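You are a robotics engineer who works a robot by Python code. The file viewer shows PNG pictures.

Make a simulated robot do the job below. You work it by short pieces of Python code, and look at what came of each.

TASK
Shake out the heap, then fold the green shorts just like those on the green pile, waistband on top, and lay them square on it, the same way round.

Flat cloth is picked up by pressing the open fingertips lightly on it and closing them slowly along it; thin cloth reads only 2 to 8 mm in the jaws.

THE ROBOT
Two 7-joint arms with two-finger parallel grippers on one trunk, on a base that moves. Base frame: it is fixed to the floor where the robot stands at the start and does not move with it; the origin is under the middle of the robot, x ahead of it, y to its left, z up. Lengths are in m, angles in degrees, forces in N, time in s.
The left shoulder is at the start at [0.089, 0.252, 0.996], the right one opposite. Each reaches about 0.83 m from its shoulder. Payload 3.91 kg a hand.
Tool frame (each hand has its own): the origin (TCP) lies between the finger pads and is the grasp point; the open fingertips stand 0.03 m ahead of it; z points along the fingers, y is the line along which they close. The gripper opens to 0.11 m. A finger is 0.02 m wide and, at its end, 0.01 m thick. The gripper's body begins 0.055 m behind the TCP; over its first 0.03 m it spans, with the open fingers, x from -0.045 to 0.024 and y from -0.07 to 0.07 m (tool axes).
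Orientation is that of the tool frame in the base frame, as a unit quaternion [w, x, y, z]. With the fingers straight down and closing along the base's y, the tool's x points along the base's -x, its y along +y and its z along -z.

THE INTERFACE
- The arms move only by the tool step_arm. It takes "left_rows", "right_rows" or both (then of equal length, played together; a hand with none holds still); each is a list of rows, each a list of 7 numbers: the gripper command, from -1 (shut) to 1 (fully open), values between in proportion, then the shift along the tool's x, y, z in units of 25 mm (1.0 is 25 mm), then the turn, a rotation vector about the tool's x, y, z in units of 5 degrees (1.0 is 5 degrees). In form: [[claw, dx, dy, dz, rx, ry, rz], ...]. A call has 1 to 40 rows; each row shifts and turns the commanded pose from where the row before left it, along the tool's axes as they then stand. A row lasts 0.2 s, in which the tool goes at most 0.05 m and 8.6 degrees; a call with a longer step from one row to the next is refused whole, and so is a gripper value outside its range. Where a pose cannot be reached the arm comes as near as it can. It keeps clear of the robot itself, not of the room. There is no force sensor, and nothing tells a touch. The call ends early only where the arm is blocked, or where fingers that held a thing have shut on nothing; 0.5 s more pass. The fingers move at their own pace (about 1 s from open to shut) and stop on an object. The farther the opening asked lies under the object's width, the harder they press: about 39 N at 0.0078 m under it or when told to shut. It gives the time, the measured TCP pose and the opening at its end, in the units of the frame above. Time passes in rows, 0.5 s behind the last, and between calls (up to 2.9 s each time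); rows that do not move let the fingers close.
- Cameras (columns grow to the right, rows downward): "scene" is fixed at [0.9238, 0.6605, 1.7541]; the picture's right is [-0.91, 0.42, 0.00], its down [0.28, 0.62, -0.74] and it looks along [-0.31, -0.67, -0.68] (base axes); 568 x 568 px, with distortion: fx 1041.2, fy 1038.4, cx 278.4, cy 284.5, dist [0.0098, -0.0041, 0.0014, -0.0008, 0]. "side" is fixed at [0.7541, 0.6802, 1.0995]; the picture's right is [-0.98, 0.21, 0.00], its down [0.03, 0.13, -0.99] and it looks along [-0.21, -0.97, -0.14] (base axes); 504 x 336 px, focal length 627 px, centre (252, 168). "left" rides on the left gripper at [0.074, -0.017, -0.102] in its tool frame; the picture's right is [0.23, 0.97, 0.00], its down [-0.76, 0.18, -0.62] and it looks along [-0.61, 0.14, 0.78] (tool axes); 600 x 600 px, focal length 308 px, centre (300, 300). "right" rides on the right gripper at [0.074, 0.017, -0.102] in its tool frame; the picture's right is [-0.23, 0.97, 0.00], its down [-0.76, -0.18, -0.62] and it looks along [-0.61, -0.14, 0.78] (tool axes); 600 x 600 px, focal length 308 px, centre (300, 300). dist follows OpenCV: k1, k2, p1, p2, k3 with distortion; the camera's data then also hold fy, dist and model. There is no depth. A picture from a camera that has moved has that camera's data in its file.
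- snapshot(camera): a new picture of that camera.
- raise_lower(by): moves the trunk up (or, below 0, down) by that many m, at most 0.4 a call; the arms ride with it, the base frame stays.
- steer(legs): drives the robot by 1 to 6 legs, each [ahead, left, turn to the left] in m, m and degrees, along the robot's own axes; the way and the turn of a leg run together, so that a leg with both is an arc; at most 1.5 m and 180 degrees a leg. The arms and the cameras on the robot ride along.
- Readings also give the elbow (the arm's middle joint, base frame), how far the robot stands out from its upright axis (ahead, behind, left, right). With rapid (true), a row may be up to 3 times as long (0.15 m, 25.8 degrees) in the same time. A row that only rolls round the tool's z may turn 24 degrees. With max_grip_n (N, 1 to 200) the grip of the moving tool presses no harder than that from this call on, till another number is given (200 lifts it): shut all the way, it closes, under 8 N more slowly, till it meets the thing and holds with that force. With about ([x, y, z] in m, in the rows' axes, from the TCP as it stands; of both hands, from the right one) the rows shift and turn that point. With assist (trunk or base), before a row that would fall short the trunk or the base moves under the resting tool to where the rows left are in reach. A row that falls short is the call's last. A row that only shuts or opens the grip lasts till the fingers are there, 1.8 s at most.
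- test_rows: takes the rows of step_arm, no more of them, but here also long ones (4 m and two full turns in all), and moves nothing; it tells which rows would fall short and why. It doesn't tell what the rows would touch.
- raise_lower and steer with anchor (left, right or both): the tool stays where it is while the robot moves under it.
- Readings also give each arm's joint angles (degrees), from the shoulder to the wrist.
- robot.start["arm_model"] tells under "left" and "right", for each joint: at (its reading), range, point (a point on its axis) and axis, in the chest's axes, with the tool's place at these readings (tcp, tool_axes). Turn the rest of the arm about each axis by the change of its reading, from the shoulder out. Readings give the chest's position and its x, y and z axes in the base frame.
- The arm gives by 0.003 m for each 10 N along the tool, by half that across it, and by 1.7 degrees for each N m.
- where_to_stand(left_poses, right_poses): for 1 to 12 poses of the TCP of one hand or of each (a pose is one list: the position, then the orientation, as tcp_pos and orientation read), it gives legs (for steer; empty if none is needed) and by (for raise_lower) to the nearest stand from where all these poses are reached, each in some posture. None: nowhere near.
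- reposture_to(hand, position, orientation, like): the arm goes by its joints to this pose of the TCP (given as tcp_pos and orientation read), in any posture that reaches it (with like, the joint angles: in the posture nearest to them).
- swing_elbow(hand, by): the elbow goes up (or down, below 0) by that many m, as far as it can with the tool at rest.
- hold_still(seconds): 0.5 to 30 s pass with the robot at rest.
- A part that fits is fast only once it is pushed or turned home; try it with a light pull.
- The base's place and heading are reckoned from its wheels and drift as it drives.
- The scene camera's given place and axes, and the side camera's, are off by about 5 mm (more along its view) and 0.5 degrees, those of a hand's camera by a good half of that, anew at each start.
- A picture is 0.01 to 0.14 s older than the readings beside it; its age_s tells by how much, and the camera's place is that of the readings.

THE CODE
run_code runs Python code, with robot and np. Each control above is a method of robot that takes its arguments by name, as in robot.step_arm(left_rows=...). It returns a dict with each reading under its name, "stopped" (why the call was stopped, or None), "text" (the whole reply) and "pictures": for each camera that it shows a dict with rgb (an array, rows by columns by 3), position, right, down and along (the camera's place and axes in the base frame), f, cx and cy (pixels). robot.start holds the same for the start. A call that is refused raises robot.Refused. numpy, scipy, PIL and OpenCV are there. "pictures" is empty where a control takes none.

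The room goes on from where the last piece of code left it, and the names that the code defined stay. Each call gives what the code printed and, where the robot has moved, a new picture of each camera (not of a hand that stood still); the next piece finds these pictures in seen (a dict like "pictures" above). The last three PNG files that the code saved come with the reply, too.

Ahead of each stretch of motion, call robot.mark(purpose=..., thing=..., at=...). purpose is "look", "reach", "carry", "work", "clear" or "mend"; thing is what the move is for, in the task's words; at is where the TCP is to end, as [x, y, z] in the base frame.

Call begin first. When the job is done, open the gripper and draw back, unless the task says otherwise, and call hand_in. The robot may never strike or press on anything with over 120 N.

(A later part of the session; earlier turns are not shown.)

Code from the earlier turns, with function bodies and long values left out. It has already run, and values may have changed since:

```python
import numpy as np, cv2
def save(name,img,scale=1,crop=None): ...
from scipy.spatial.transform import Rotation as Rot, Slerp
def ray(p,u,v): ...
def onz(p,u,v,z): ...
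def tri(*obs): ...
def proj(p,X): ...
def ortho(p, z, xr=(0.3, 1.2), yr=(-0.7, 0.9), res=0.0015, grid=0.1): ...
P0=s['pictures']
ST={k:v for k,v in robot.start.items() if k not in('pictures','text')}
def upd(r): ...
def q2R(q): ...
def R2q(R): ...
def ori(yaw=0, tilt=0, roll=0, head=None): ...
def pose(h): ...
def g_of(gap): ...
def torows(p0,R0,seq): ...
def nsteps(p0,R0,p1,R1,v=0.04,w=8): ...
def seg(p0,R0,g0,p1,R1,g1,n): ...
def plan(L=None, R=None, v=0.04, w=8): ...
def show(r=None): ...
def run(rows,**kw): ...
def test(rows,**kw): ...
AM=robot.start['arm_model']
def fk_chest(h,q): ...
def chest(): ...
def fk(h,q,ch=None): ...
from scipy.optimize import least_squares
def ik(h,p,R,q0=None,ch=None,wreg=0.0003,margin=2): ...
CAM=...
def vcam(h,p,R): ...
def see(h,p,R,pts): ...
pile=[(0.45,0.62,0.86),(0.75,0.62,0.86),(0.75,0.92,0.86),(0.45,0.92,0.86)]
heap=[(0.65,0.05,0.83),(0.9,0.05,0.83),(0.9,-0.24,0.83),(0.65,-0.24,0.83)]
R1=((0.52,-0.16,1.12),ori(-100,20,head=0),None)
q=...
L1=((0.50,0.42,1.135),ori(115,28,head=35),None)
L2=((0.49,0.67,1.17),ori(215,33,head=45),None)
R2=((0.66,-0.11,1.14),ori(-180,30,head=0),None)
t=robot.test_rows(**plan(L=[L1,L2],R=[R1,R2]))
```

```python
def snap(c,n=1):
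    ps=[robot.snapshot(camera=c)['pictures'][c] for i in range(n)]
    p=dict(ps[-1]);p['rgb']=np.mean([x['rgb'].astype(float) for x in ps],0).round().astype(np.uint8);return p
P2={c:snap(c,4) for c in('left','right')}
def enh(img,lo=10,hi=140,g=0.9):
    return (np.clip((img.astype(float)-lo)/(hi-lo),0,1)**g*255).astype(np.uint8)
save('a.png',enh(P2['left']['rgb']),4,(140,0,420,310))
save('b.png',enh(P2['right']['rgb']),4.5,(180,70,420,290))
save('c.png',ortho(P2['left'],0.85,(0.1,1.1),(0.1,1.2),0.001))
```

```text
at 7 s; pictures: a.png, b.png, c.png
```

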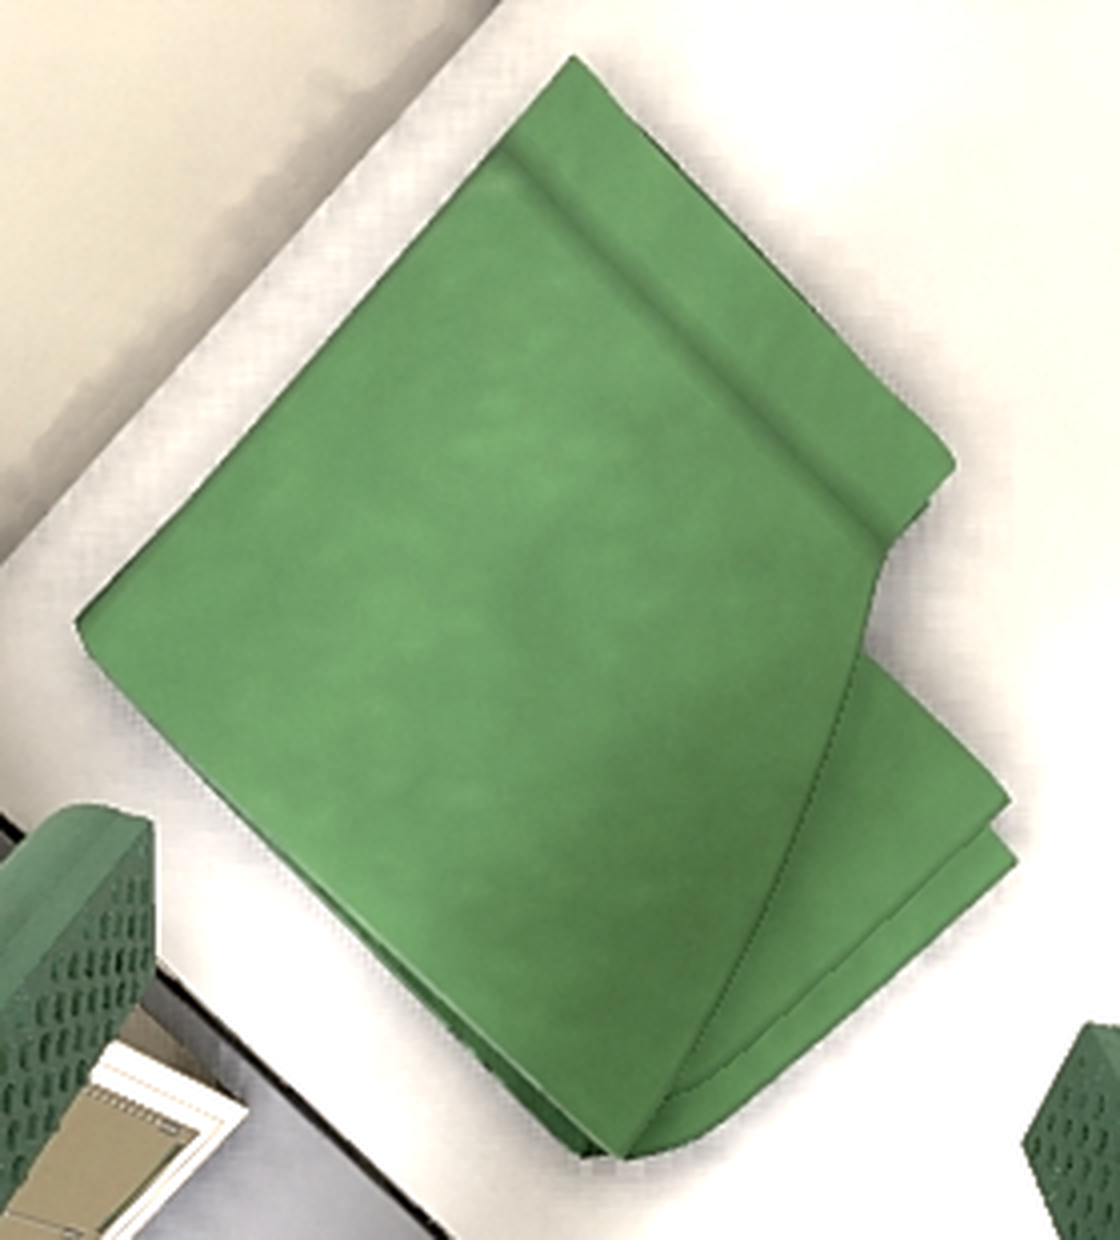

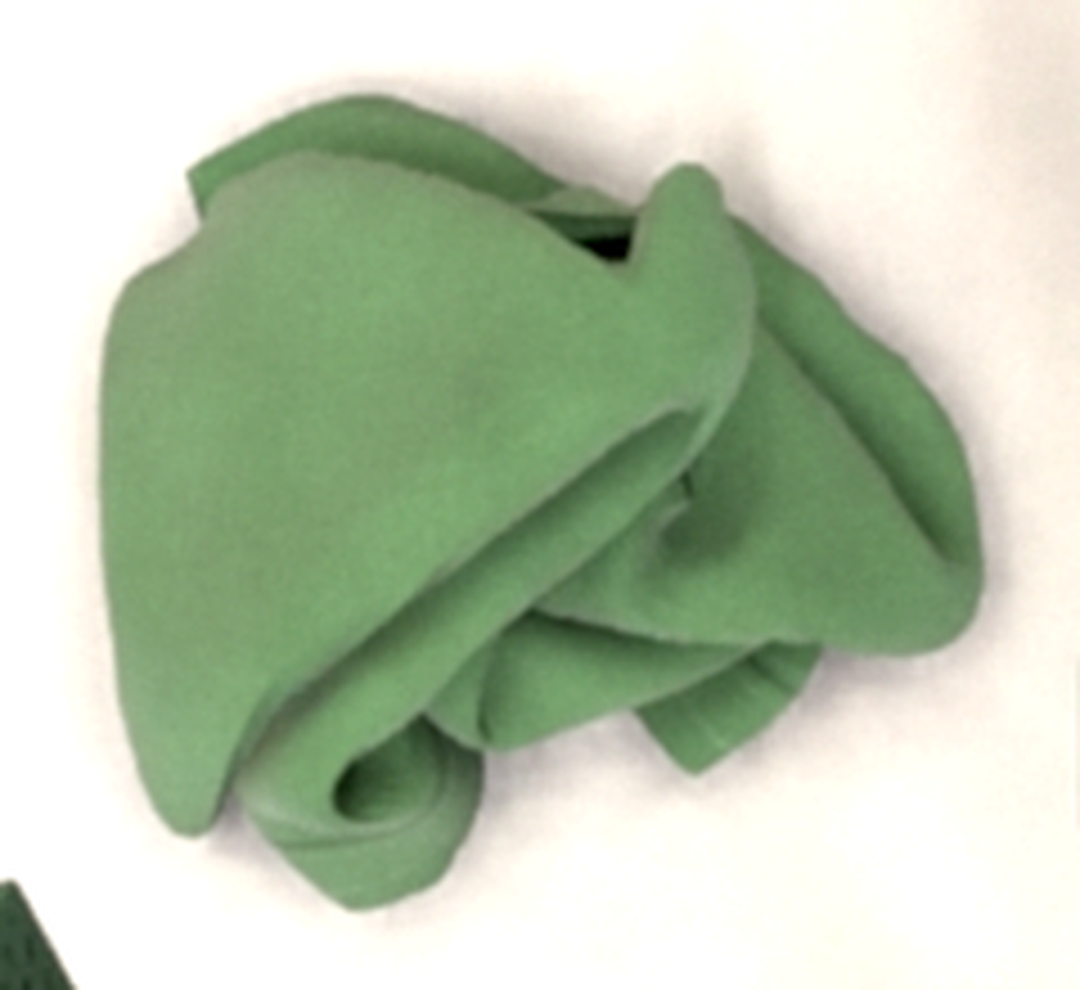

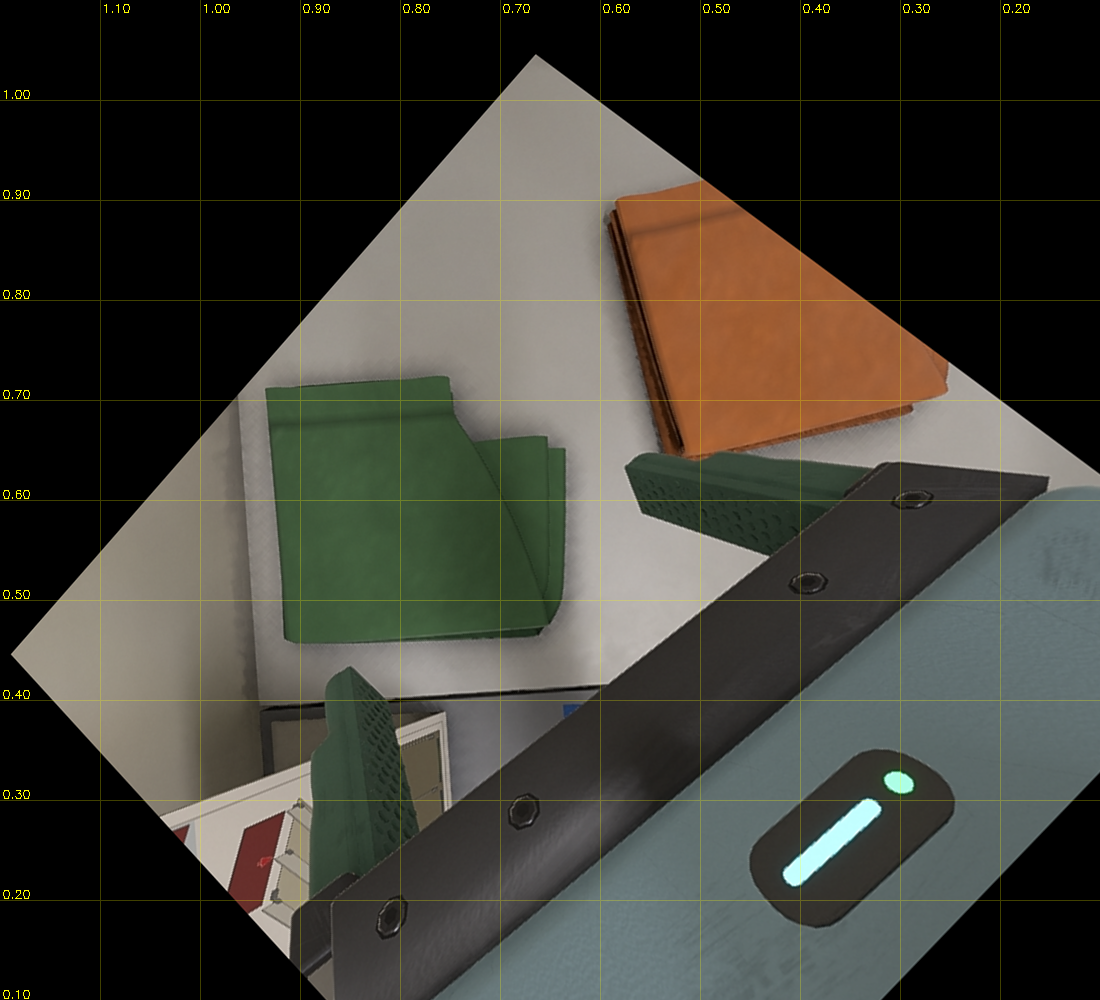

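```python
P2['scene']=snap('scene',8);P2['right']=snap('right',8)
def sharp(img,s=1.2,a=1.2):
    f=img.astype(np.float32);return np.clip(f+a*(f-cv2.GaussianBlur(f,(0,0),s)),0,255)
save('a.png',enh(sharp(P2['scene']['rgb']),10,120),5,(15,340,260,565))
save('b.png',enh(sharp(P2['right']['rgb'],1.5,1.8),20,130),7,(215,165,375,280))
save('c.png',P2['left']['rgb'],4,(0,140,310,370))
```

```text
at 7 s; pictures: a.png, b.png, c.png
```

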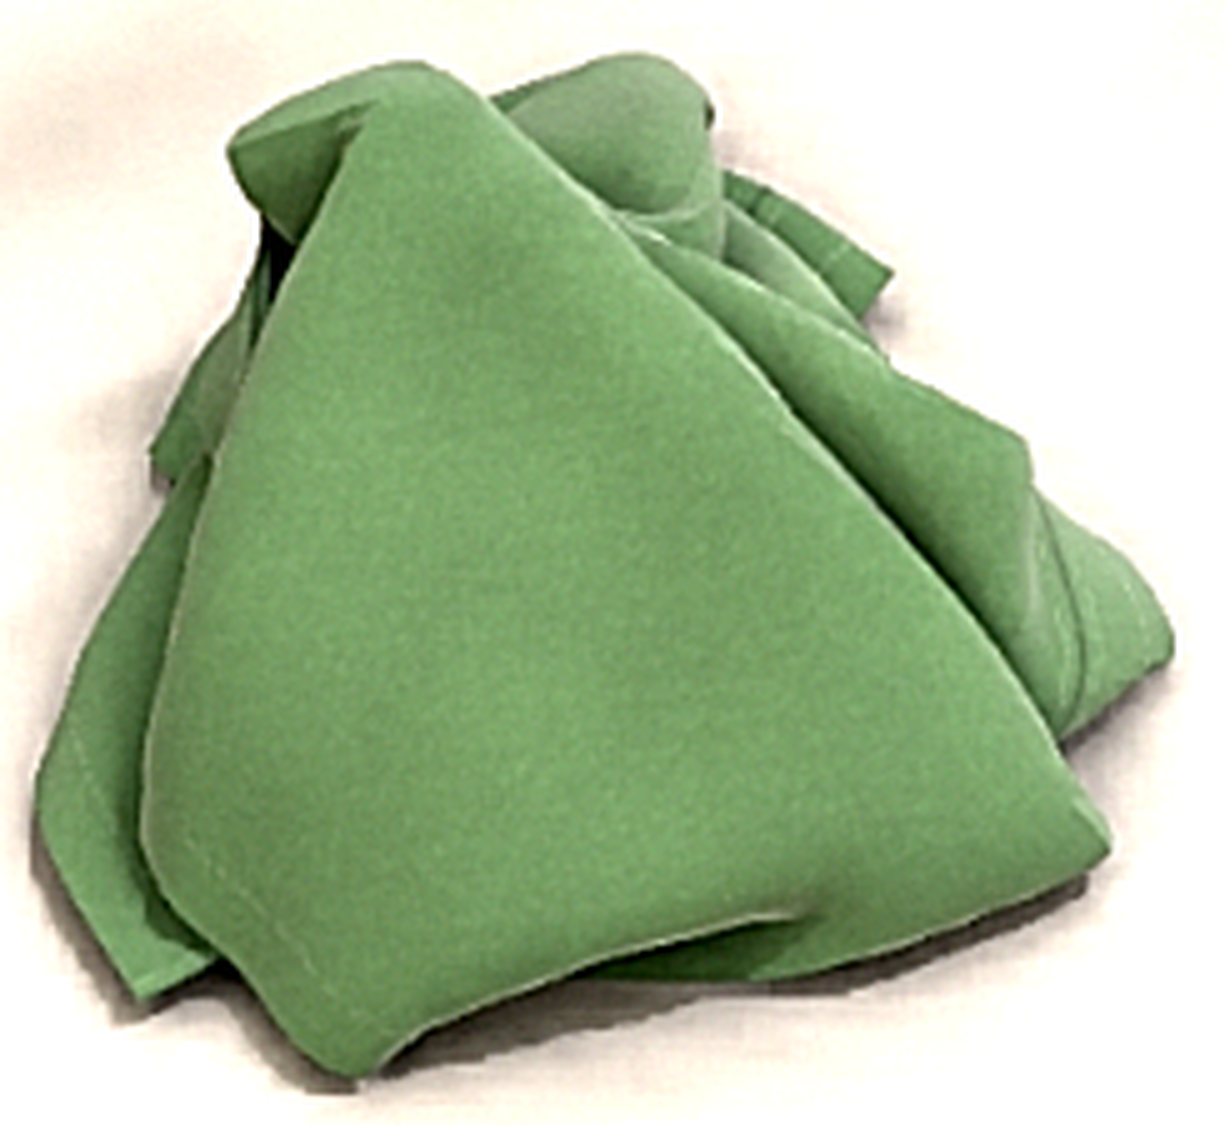

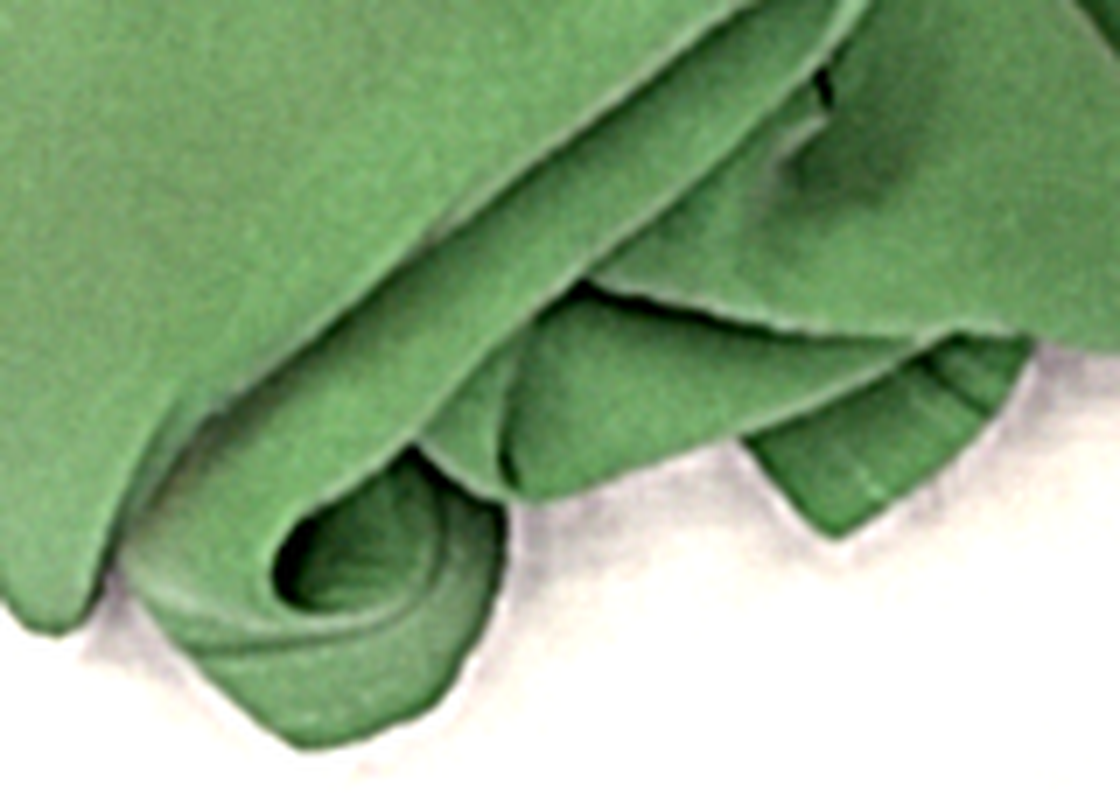

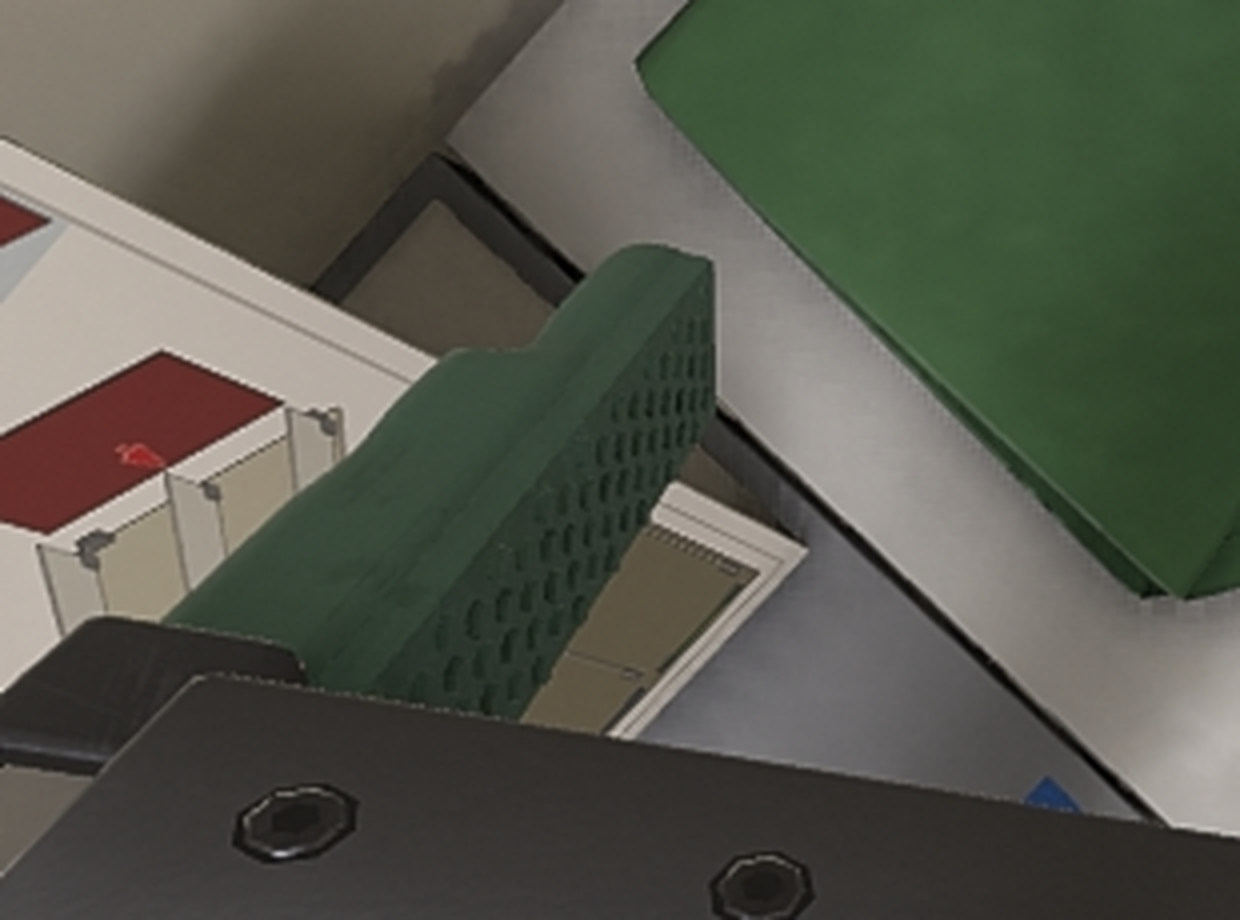

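```python
def cp(x,y,sc,x0,y0): return (x0+x/sc-0.5,y0+y/sc-0.5)
S,Rr,Lf=P2['scene'],P2['right'],P2['left']
print('B',tri((S,*cp(893,270,5,15,340)),(Rr,*cp(835,538,7,215,165))))
print('B hand cams',tri((P0['right'],376,327.5),(Rr,*cp(835,538,7,215,165)),(P0['left'],87,229.5)))
print('B seam',tri((S,*cp(768,187,5,15,340)),(Rr,*cp(993,412,7,215,165))))
print('A',tri((S,*cp(1173,655,5,15,340)),(Rr,*cp(303,748,7,215,165))))
print('A seam',tri((S,*cp(1062,742,5,15,340)),(Rr,*cp(200,662,7,215,165))))
print('A top',tri((S,*cp(1027,442,5,15,340)),(Rr,*cp(290,610,7,215,165))))
print('hem',tri((S,*cp(142,997,5,15,340)),(Rr,*cp(188,173,4.5,180,70))))
print('near-left tip',tri((S,*cp(1112,850,5,15,340)),(Rr,*cp(190,835,4.5,180,70))))
print('pile hem corner',tri((P0['left'],548,309),(Lf,*cp(1010,800,4,140,0))),tri((P0['left'],547,313),(Lf,*cp(1017,860,4,140,0))))
save('a.png',enh(P0['left']['rgb']),9,(520,230,600,365))
o1=ortho(Rr,0.825,(0.6,0.95),(-0.28,0.1),0.0004,0.05);o2=ortho(S,0.825,(0.6,0.95),(-0.28,0.1),0.0004,0.05)
save('b.png',enh(o1,10,200));save('c.png',enh(o2,10,200))
```

```text
B (array([ 0.6785, -0.1237,  0.8281]), [0.0057, 0.0057])
B hand cams (array([ 0.6803, -0.1279,  0.815 ]), [0.0026, 0.0046, 0.0066])
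B seam (array([ 0.6963, -0.1576,  0.8321]), [0.0051, 0.0051])
A (array([ 0.6583, -0.0047,  0.8103]), [0.0053, 0.0053])
A seam (array([0.6857, 0.0107, 0.8143]), [0.0002, 0.0002])
A top (array([ 0.6837, -0.0249,  0.8757]), [0.0062, 0.0062])
hem (array([ 0.8886, -0.0069,  0.8214]), [0.0024, 0.0024])
near-left tip (array([0.6927, 0.042 , 0.8174]), [0.0051, 0.0051])
pile hem corner (array([0.6734, 0.6527, 0.8047]), [0.0073, 0.0073]) (array([0.6624, 0.6336, 0.8224]), [0.0004, 0.0004])
at 7 s; pictures: a.png, b.png, c.png
```

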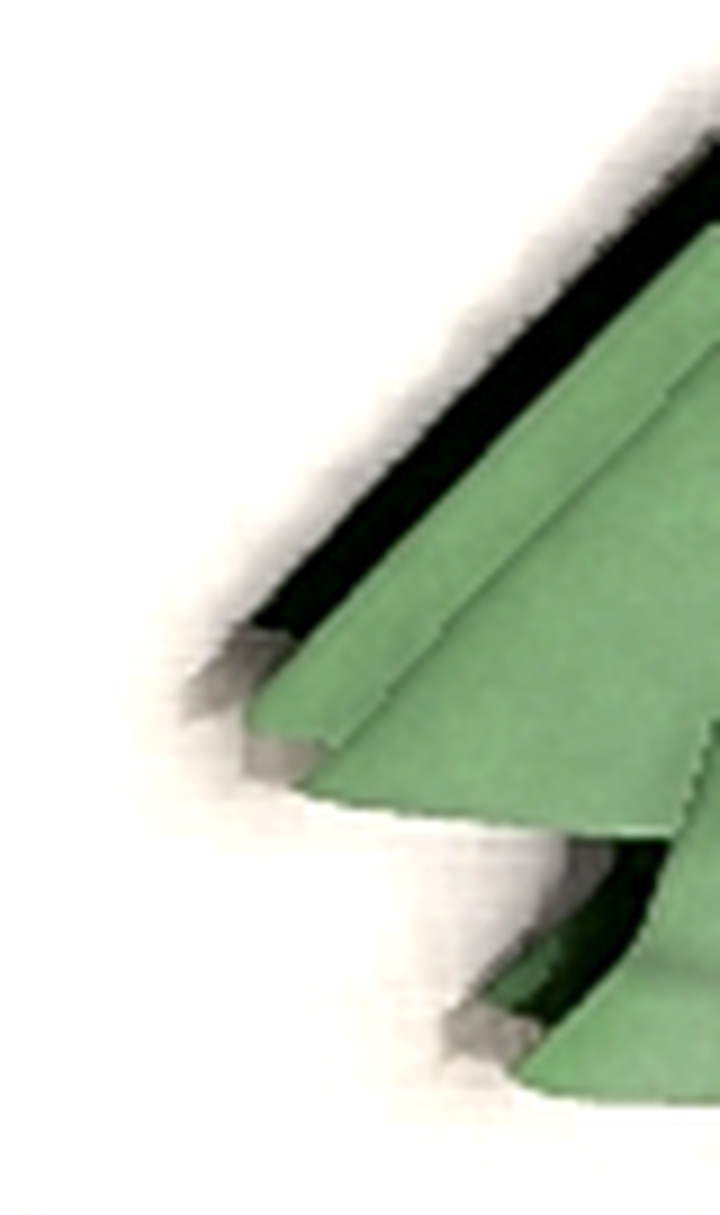

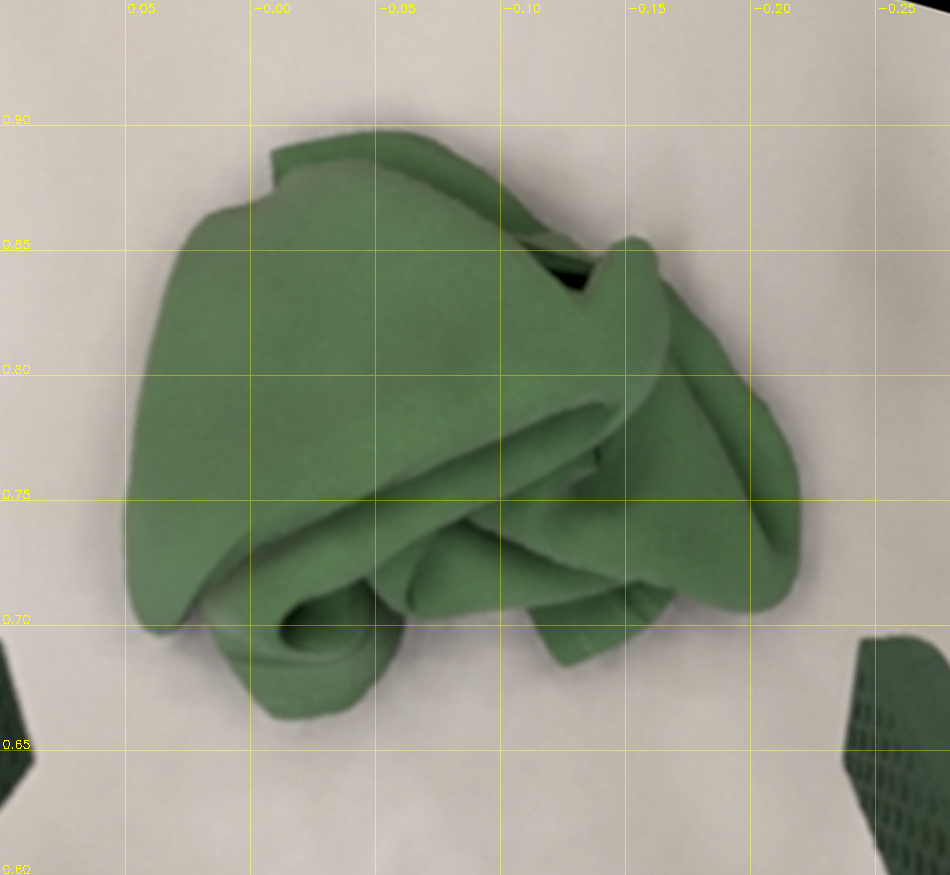

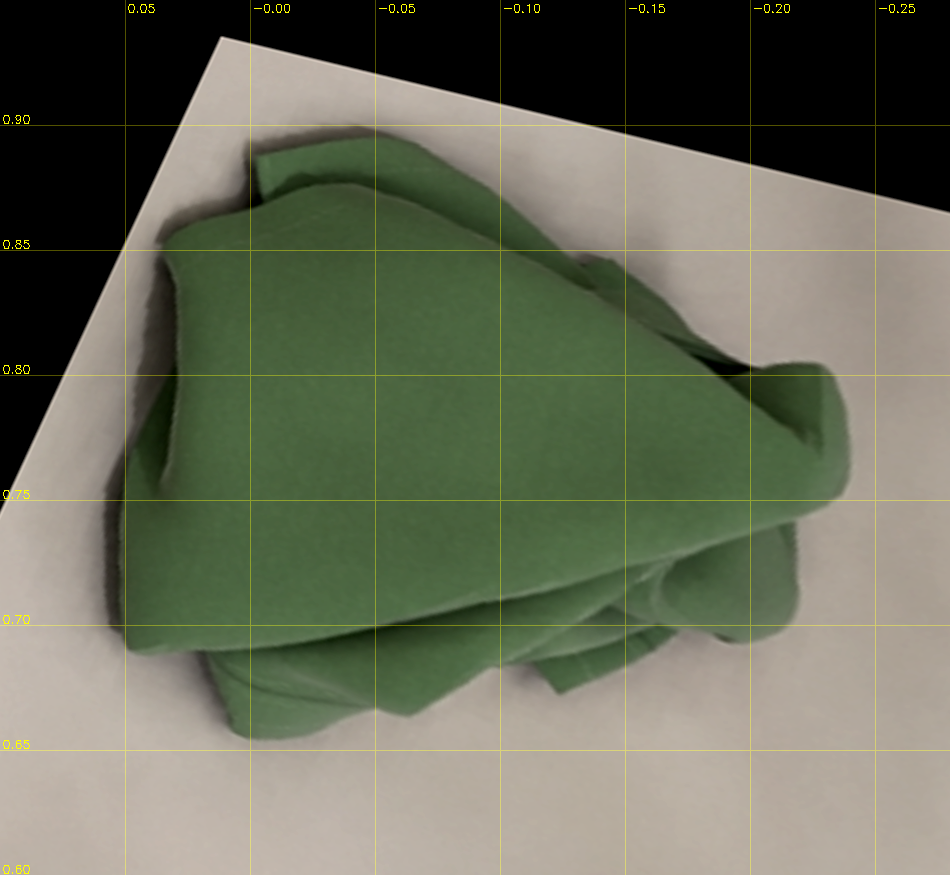

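```python
for W in [((0.47,0.42,1.08),ori(170,15,head=35),None),((0.48,0.40,1.08),ori(170,12,head=45),None),((0.50,0.40,1.08),ori(170,18,head=60),None),((0.50,0.40,1.10),ori(170,22,head=60),None)]:
    print(ik('left',np.array(W[0]),W[1]));print(robot.test_rows(**plan(L=[W]))['text'])
    see('left',*W[:2],[(0.41,0.34,0.8),(0.0,0.34,0.8),(0.0,0.7,0.8),(0.38,0.75,0.8),(0.2,0,0.2),(0,0.3,0.2),(-0.3,0.3,0.2)])
```

```text
(array([168. ,  66.1, -95.2, 101. , -81. , 113. ,  23.5]), 0.0029, 1.0)
every row is in reach
cam [0.5224 0.4075 1.1952] [[387, 253], [344, 463], [163, 432], [97, 242], [460, 273], [356, 315], [345, 380]]
(array([168. ,  61.7, -97.6,  98. , -78. , 113. ,  25.2]), 0.0043, 1.5)
left hand would fall short: row 4 (row 4: joint 1, 6 at its end (1 is at the shoulder); short by 0.012 m and 2.0 degrees; another posture of the arm reaches the last pose; with assist the robot looks for a place from which the rows are in reach)
cam [0.54   0.388  1.1915] [[372, 244], [333, 444], [159, 414], [85, 233], [455, 257], [352, 299], [340, 362]]
(array([ 168. ,   57.7, -100.4,   96.3,  -83.7,  113. ,   23.9]), 0.0056, 1.8)
left hand would fall short: row 5 (row 5: joint 1, 6 at its end (1 is at the shoulder); short by 0.012 m and 2.0 degrees; another posture of the arm reaches the last pose; with assist the robot looks for a place from which the rows are in reach)
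cam [0.5591 0.3748 1.1898] [[395, 267], [346, 460], [182, 412], [128, 240], [491, 277], [379, 313], [364, 375]]
(array([168. ,  57.4, -98.2,  96.9, -87.3, 113. ,  23.1]), 0.0124, 4.2)
left hand would fall short: row 4, 5 (row 4: joint 1, 6 at its end (1 is at the shoulder); short by 0.04 m and 7.0 degrees; another posture of the arm reaches the last pose; with assist the robot looks for a place from which the rows are in reach)
cam [0.5552 0.3682 1.21  ] [[407, 273], [354, 467], [195, 410], [154, 241], [508, 292], [393, 324], [375, 387]]
at 7 s; pictures: scene, side
```

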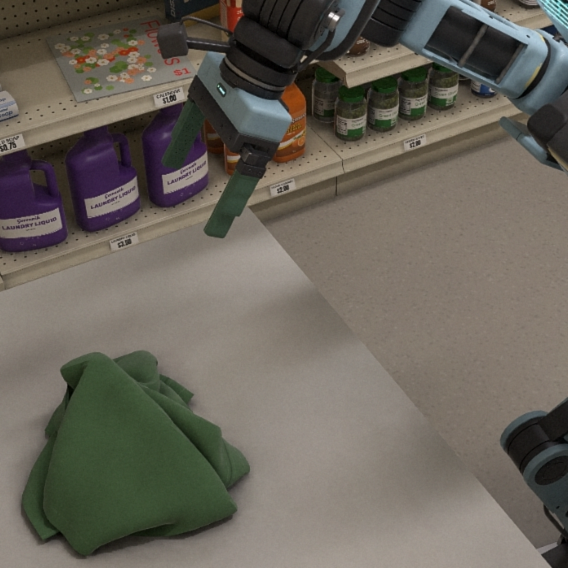

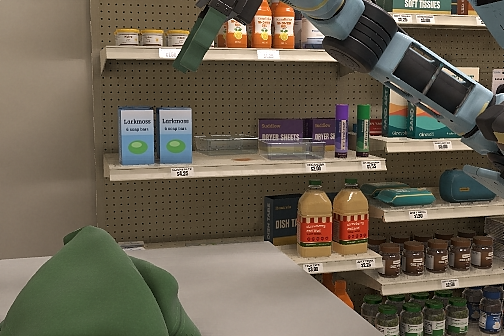

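```python
Wa=((0.47,0.52,1.11),ori(200,28,head=40),None);Wb=((0.44,0.33,1.07),ori(175,12,head=25),None)
t=robot.test_rows(**plan(L=[Wa,Wb]));print(t['text'])
if 'every row' in t['text']:
    robot.mark(purpose='reach',thing='green shorts (waistband corner)',at=[0.66,0.0,0.85])
    run(plan(L=[Wa]));P3=snap('left',3)
    run(plan(L=[Wb]));P4=snap('left',3)
    save('a.png',P3['rgb'],1.8,(0,0,600,450));save('b.png',enh(P4['rgb'],0,170,0.7),1.8,(0,0,600,450))
```

```text
every row is in reach
left [0.4693, 0.5208, 1.1107] z [ 0.36  0.3  -0.88] y [ 0.37 -0.91 -0.16] gap 0.11 q [165.4, 72.7, -86.8, 96.7, -99.9, 115.5, 35.2] elbow [0.1861, 0.5611, 1.079]
right [0.6597, -0.1096, 1.14] z [ 0.5   0.   -0.86] y [ 0. -1.  0.] gap 0.11 q [158.4, 14.8, -89.2, 60.2, -88.7, 92.2, 45.4] elbow [0.3661, -0.3079, 1.1742]
base [0.0018, -0.0008, 0.1] chest [0.0724, 0.0001, 1.008] travel [-0.255, 0.26] t 8.3
left [0.4398, 0.3296, 1.0704] z [ 0.19  0.09 -0.98] y [-0.08 -0.99 -0.1 ] gap 0.11 q [163.8, 60.9, -87.9, 110.7, -70.9, 112.8, 47.0] elbow [0.2361, 0.5281, 1.1121]
right [0.6596, -0.1093, 1.1402] z [ 0.5   0.   -0.86] y [ 0. -1.  0.] gap 0.11 q [158.6, 14.7, -89.2, 60.1, -88.7, 92.3, 45.3] elbow [0.3661, -0.3071, 1.1731]
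base [0.0018, -0.0008, 0.1] chest [0.0725, 0.0003, 1.0075] travel [-0.255, 0.26] t 9.9
at 10 s; pictures: scene, left, side, a.png, b.png
```

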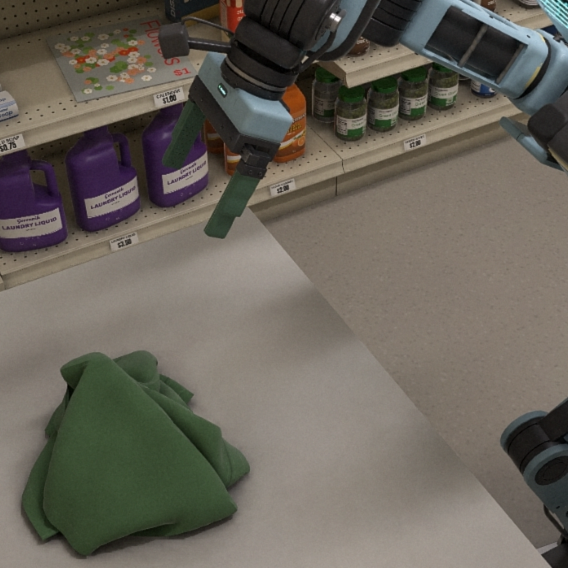

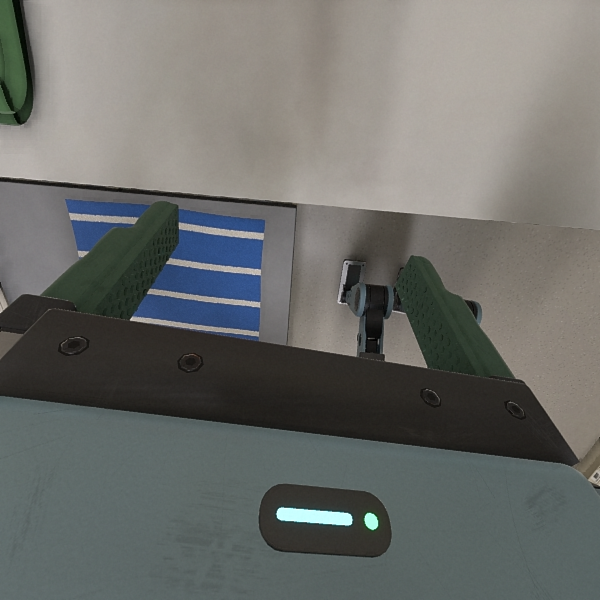

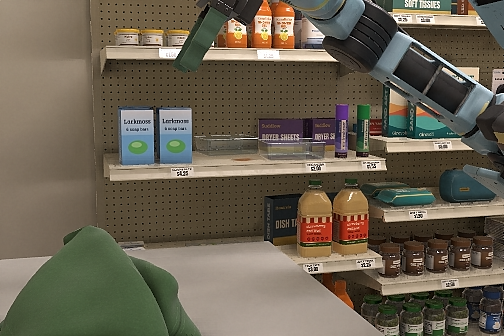

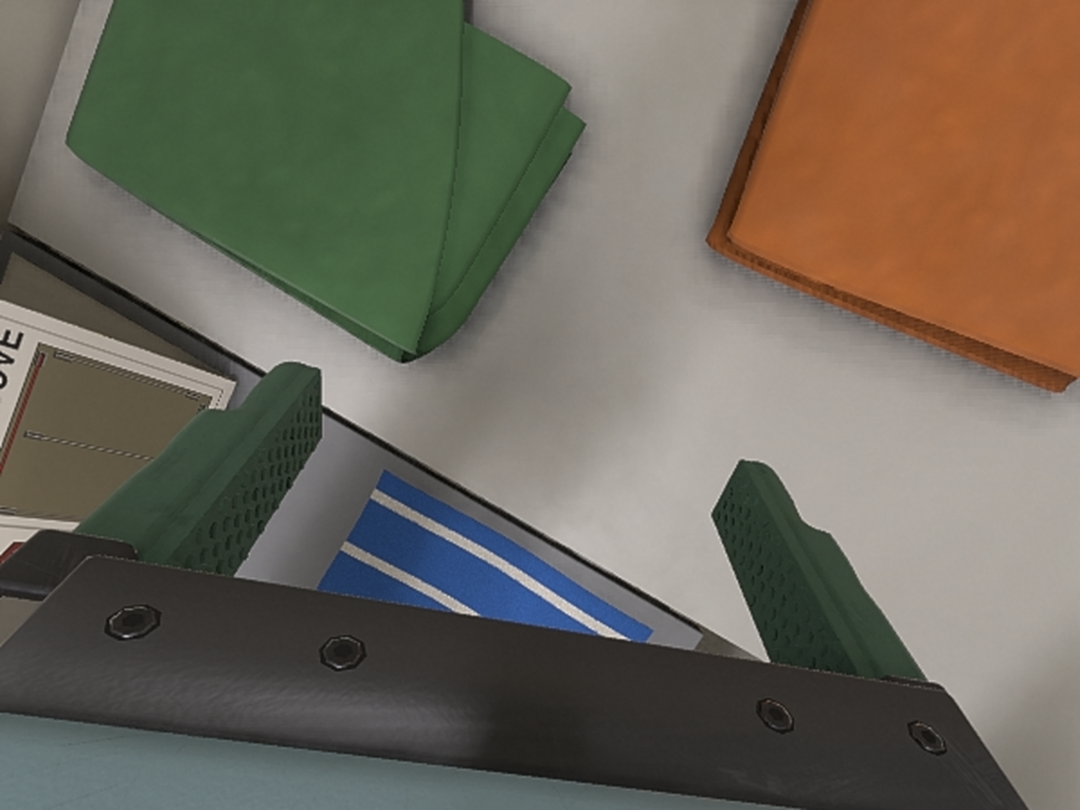

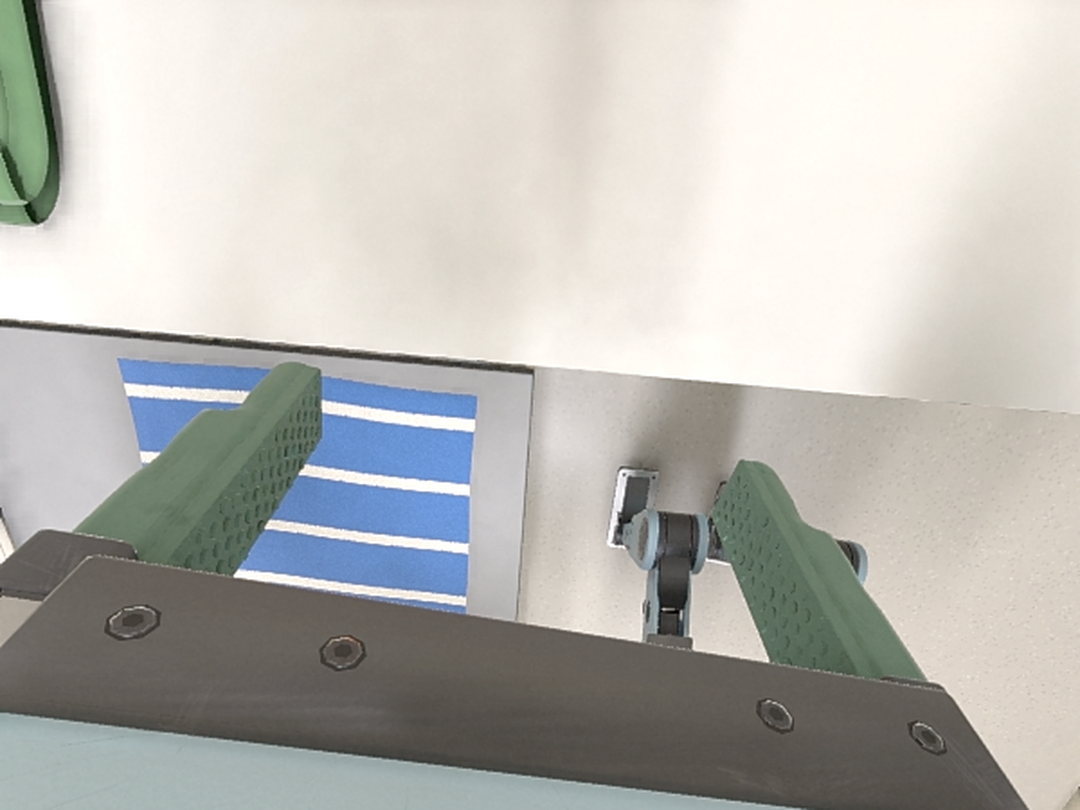

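```python
c18=lambda x,y:cp(x,y,1.8,0,0)
c4=lambda x,y:cp(x,y,4,140,0)
print('pile hem top',tri((P3,*c18(571,87)),(Lf,*c4(1010,800)),(P0['left'],*cp(295,788,9,520,230))))
print('pile hem 2nd',tri((P3,*c18(586,124)),(Lf,*c4(1017,860)),(P0['left'],*cp(245,728,9,520,230))))
print('pile waist right',tri((Lf,*c4(957,465)),(P0['left'],*cp(510,1075,9,520,230))))
print('pile near left',tri((P3,*c18(66,143)),(Lf,*c4(76,625))))
print('pile near right',tri((P3,*c18(418,352)),(Lf,*c4(622,1155))))
print('table corner',tri((P3,*c18(8,223)),(Lf,*cp(445,143,4,0,140))))
print('towel',tri((P3,*c18(385,470)),(P4,*c18(118,358)),(Lf,*cp(1048,776,4,0,140))))
print('towel2',tri((P3,*c18(653,631)),(P4,*c18(477,396)),(P0['left'],*cp(1027,195,2,0,0))))
print('side corner',tri((P3,*c18(701,635)),(P4,*c18(532,374)),(P0['left'],*cp(952,215,2,0,0))))
print('box',tri((P3,*c18(237,381)),(Lf,*cp(807,550,4,0,140))))
print('knee',tri((P4,*c18(675,535)),(P0['scene'],535,452)))
print('foot',onz(P4,*c18(620,467),0.02),onz(P4,*c18(660,470),0.02),onz(P4,*c18(608,546),0.02))
save('a.png',enh(P4['rgb'],0,170,0.7),6,(320,240,500,380))
save('b.png',enh(P4['rgb'],0,140,0.8),8,(0,0,70,140))
save('c.png',enh(P3['rgb'],0,140,0.8),4,(20,0,340,220))
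```

```text
pile hem top (array([0.6732, 0.6529, 0.8209]), [0.0011, 0.0017, 0.0027])
pile hem 2nd (array([0.6619, 0.6335, 0.819 ]), [0.0007, 0.0012, 0.0019])
pile waist right (array([0.7342, 0.7565, 0.8231]), [0.0028, 0.0028])
pile near left (array([0.4591, 0.9262, 0.8288]), [0.0004, 0.0004])
pile near right (array([0.4759, 0.6517, 0.8209]), [0.0, 0.0])
table corner (array([0.3832, 0.9677, 0.8031]), [0.0006, 0.0006])
towel (array([0.3858, 0.633 , 0.8036]), [0.0008, 0.0008, 0.0002])
towel2 (array([0.3958, 0.3832, 0.7985]), [0.0011, 0.0026, 0.0025])
side corner (array([0.4149, 0.3477, 0.794 ]), [0.0011, 0.0031, 0.0028])
box (array([0.3787, 0.7637, 0.8055]), [0.0006, 0.0006])
knee (array([0.4998, 0.2996, 1.1206]), [0.0359, 0.0359])
foot [0.1012 0.1679 0.02  ] [0.1086 0.0808 0.02  ] [-0.095   0.1553  0.02  ]
at 10 s; pictures: a.png, b.png, c.png
```

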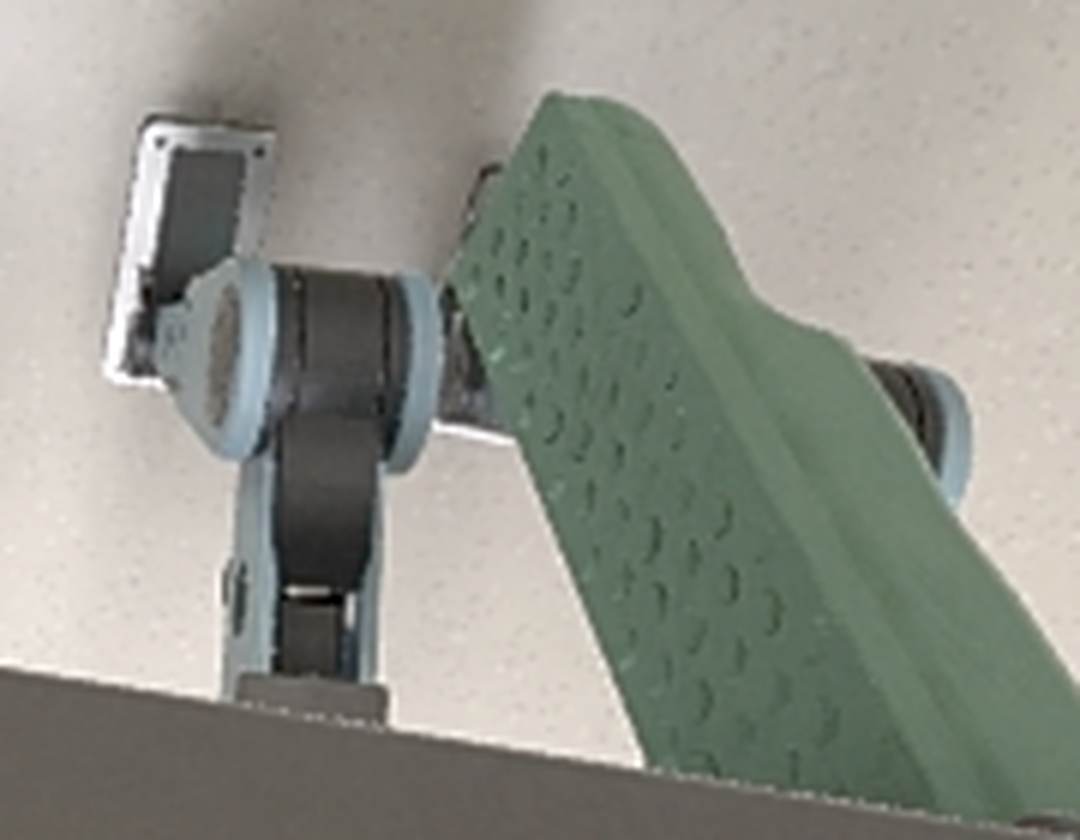

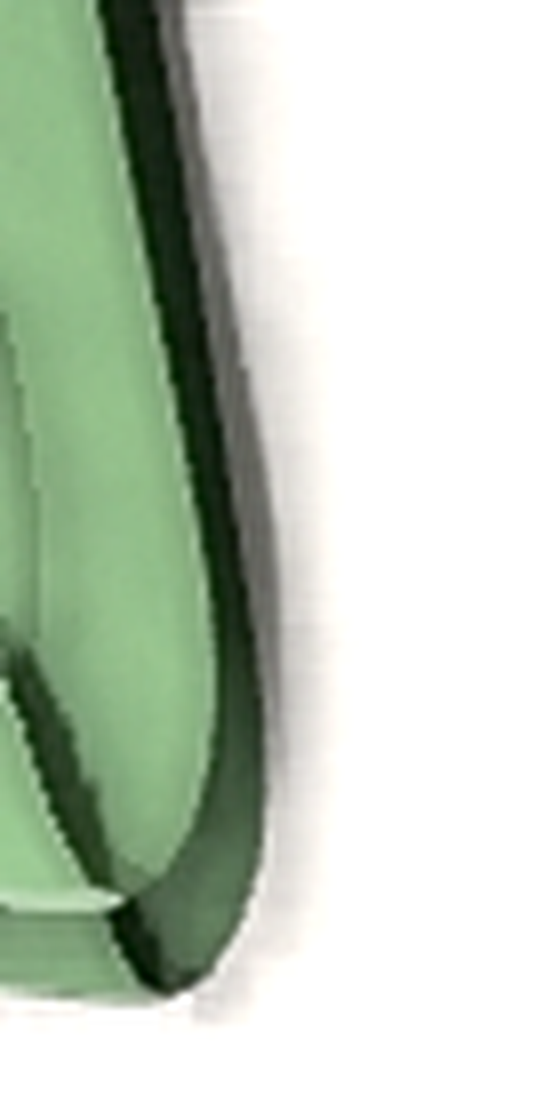

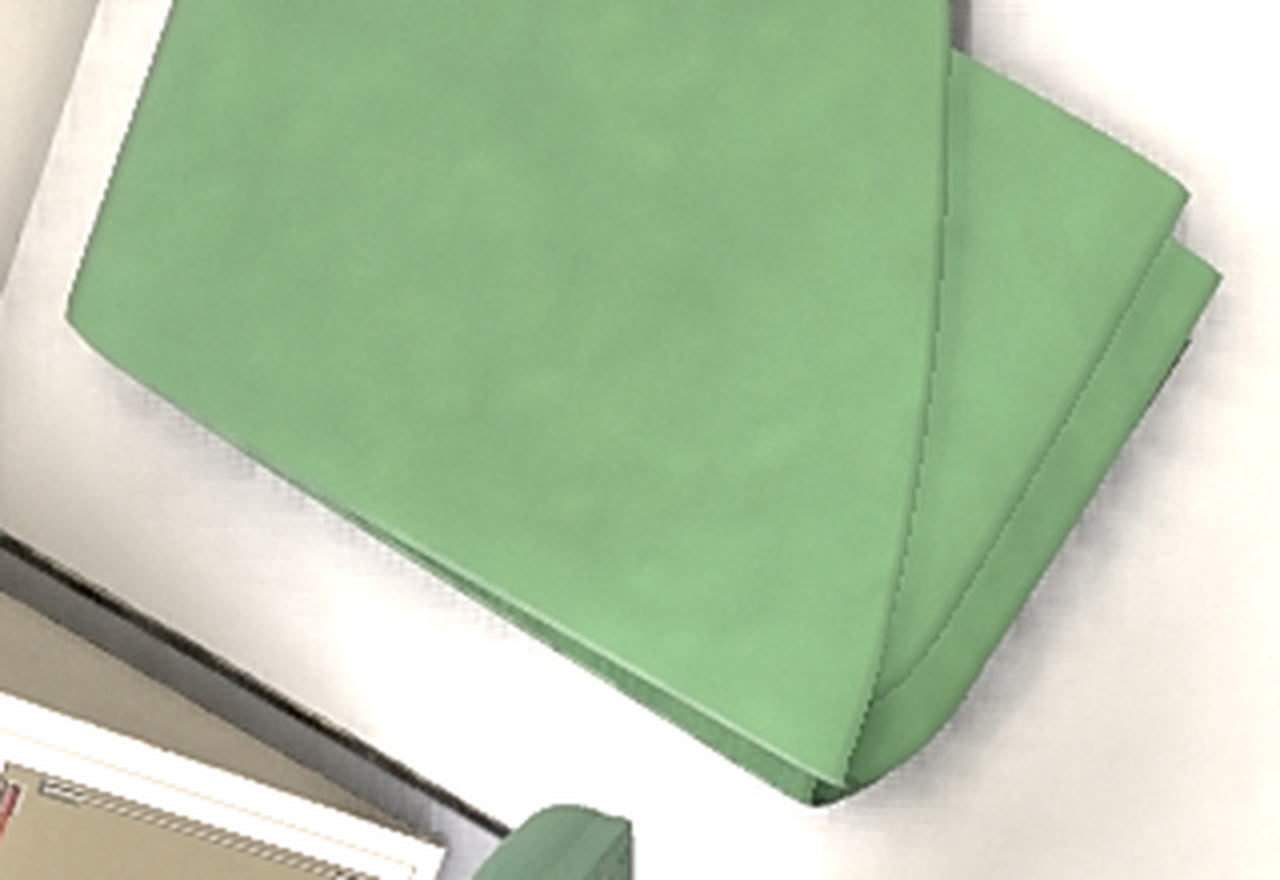

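```python
robot.mark(purpose='reach',thing='green shorts (waistband corners)',at=[0.66,-0.06,0.95])
r=upd(robot.steer(legs=[[0.13,-0.07,0]],anchor='right'));show(r)
HL=((0.60,0.07,0.96),ori(185,30,head=-10),g_of(0.07));HR=((0.62,-0.17,0.96),ori(180,30,head=10),g_of(0.07))
see('left',*HL[:2],[(0.66,0,0.81),(0.68,-0.125,0.81)]);see('right',*HR[:2],[(0.66,0,0.81),(0.68,-0.125,0.81)])
print(robot.test_rows(**plan(L=[HL],R=[HR]))['text'])
```

```text
left [0.5734, 0.2578, 1.0705] z [ 0.19  0.09 -0.98] y [-0.08 -0.99 -0.1 ] gap 0.11 q [163.8, 61.0, -87.9, 110.7, -71.0, 112.8, 47.0] elbow [0.37, 0.457, 1.112]
right [0.6634, -0.1114, 1.1403] z [ 0.5   0.   -0.86] y [ 0. -1.  0.] gap 0.11 q [164.6, 16.3, -85.6, 85.9, -82.3, 97.2, 70.3] elbow [0.477, -0.388, 1.2021]
base [0.1334, -0.0743, 0.2] chest [0.206, -0.0717, 1.0076] travel [-0.255, 0.26] t 13.7
cam [0.6132 0.1038 1.0819] [[349, 217], [465, 232]]
cam [ 0.6345 -0.1975  1.0833] [[157, 254], [273, 207]]
every row is in reach
at 14 s; pictures: scene, right, left, side
```

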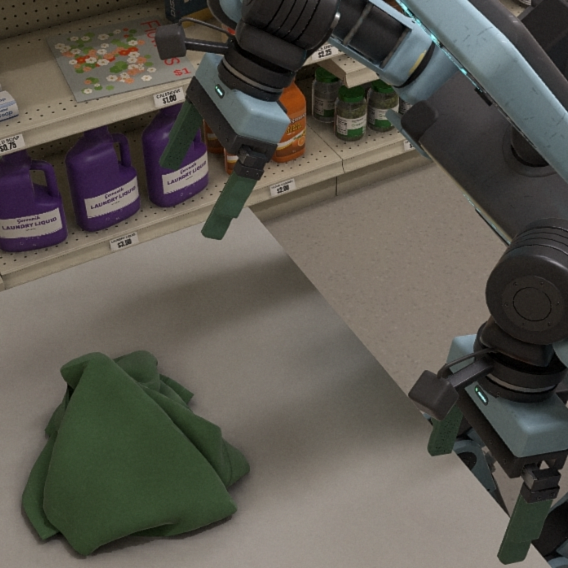

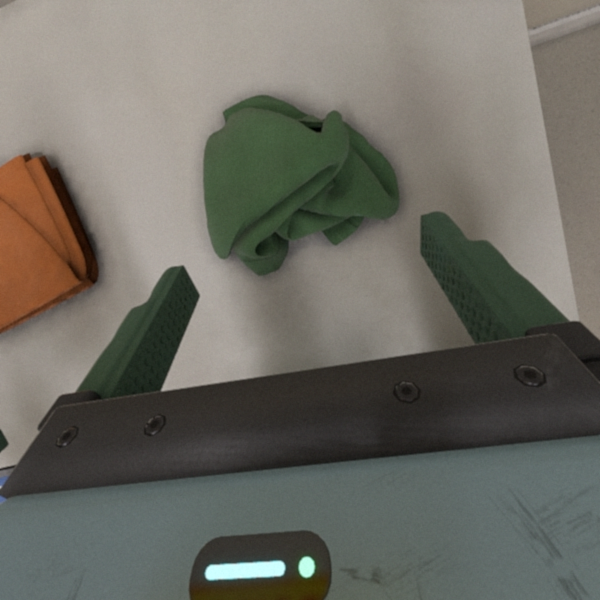

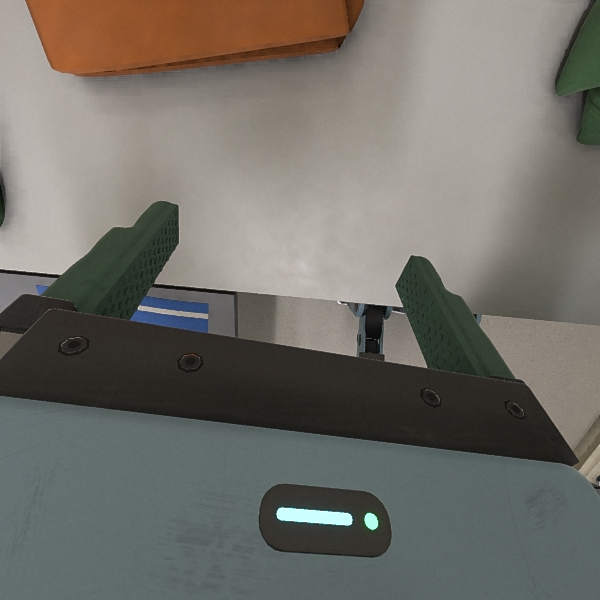

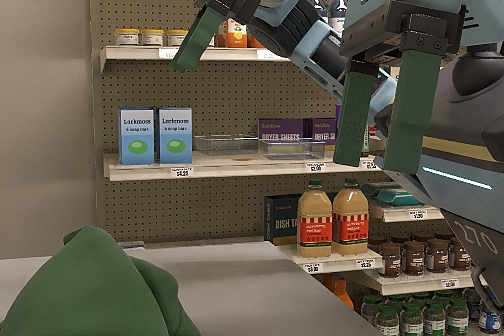

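```python
P5={c:snap(c,4) for c in('left','right')}
HL=((0.61,0.05,0.95),ori(185,32,head=-10),g_of(0.08));HR=((0.63,-0.17,0.95),ori(180,32,head=10),g_of(0.07))
run(plan(L=[HL],R=[HR]))
P6={c:snap(c,6) for c in('left','right')}
save('a.png',enh(P6['left']['rgb'],0,150,0.8),3.2,(220,0,580,300))
save('b.png',enh(sharp(P6['right']['rgb'],1.5,1.2),0,150,0.8),3.2,(70,0,430,300))
```

```text
left [0.6101, 0.0505, 0.95] z [ 0.52 -0.1  -0.85] y [ 0.04 -0.99  0.14] gap 0.08 q [147.4, 40.6, -89.6, 129.1, -99.9, 84.6, 94.8] elbow [0.475, 0.375, 1.0949]
right [0.6294, -0.169, 0.9495] z [ 0.52  0.09 -0.85] y [ 0.03 -1.   -0.09] gap 0.07 q [146.3, 35.7, -89.9, 123.7, -101.1, 84.3, 89.5] elbow [0.4919, -0.4931, 1.096]
base [0.1334, -0.0743, 0.2] chest [0.2059, -0.0713, 1.0075] travel [-0.255, 0.26] t 15.5
at 15 s; pictures: scene, right, left, side, a.png, b.png
```

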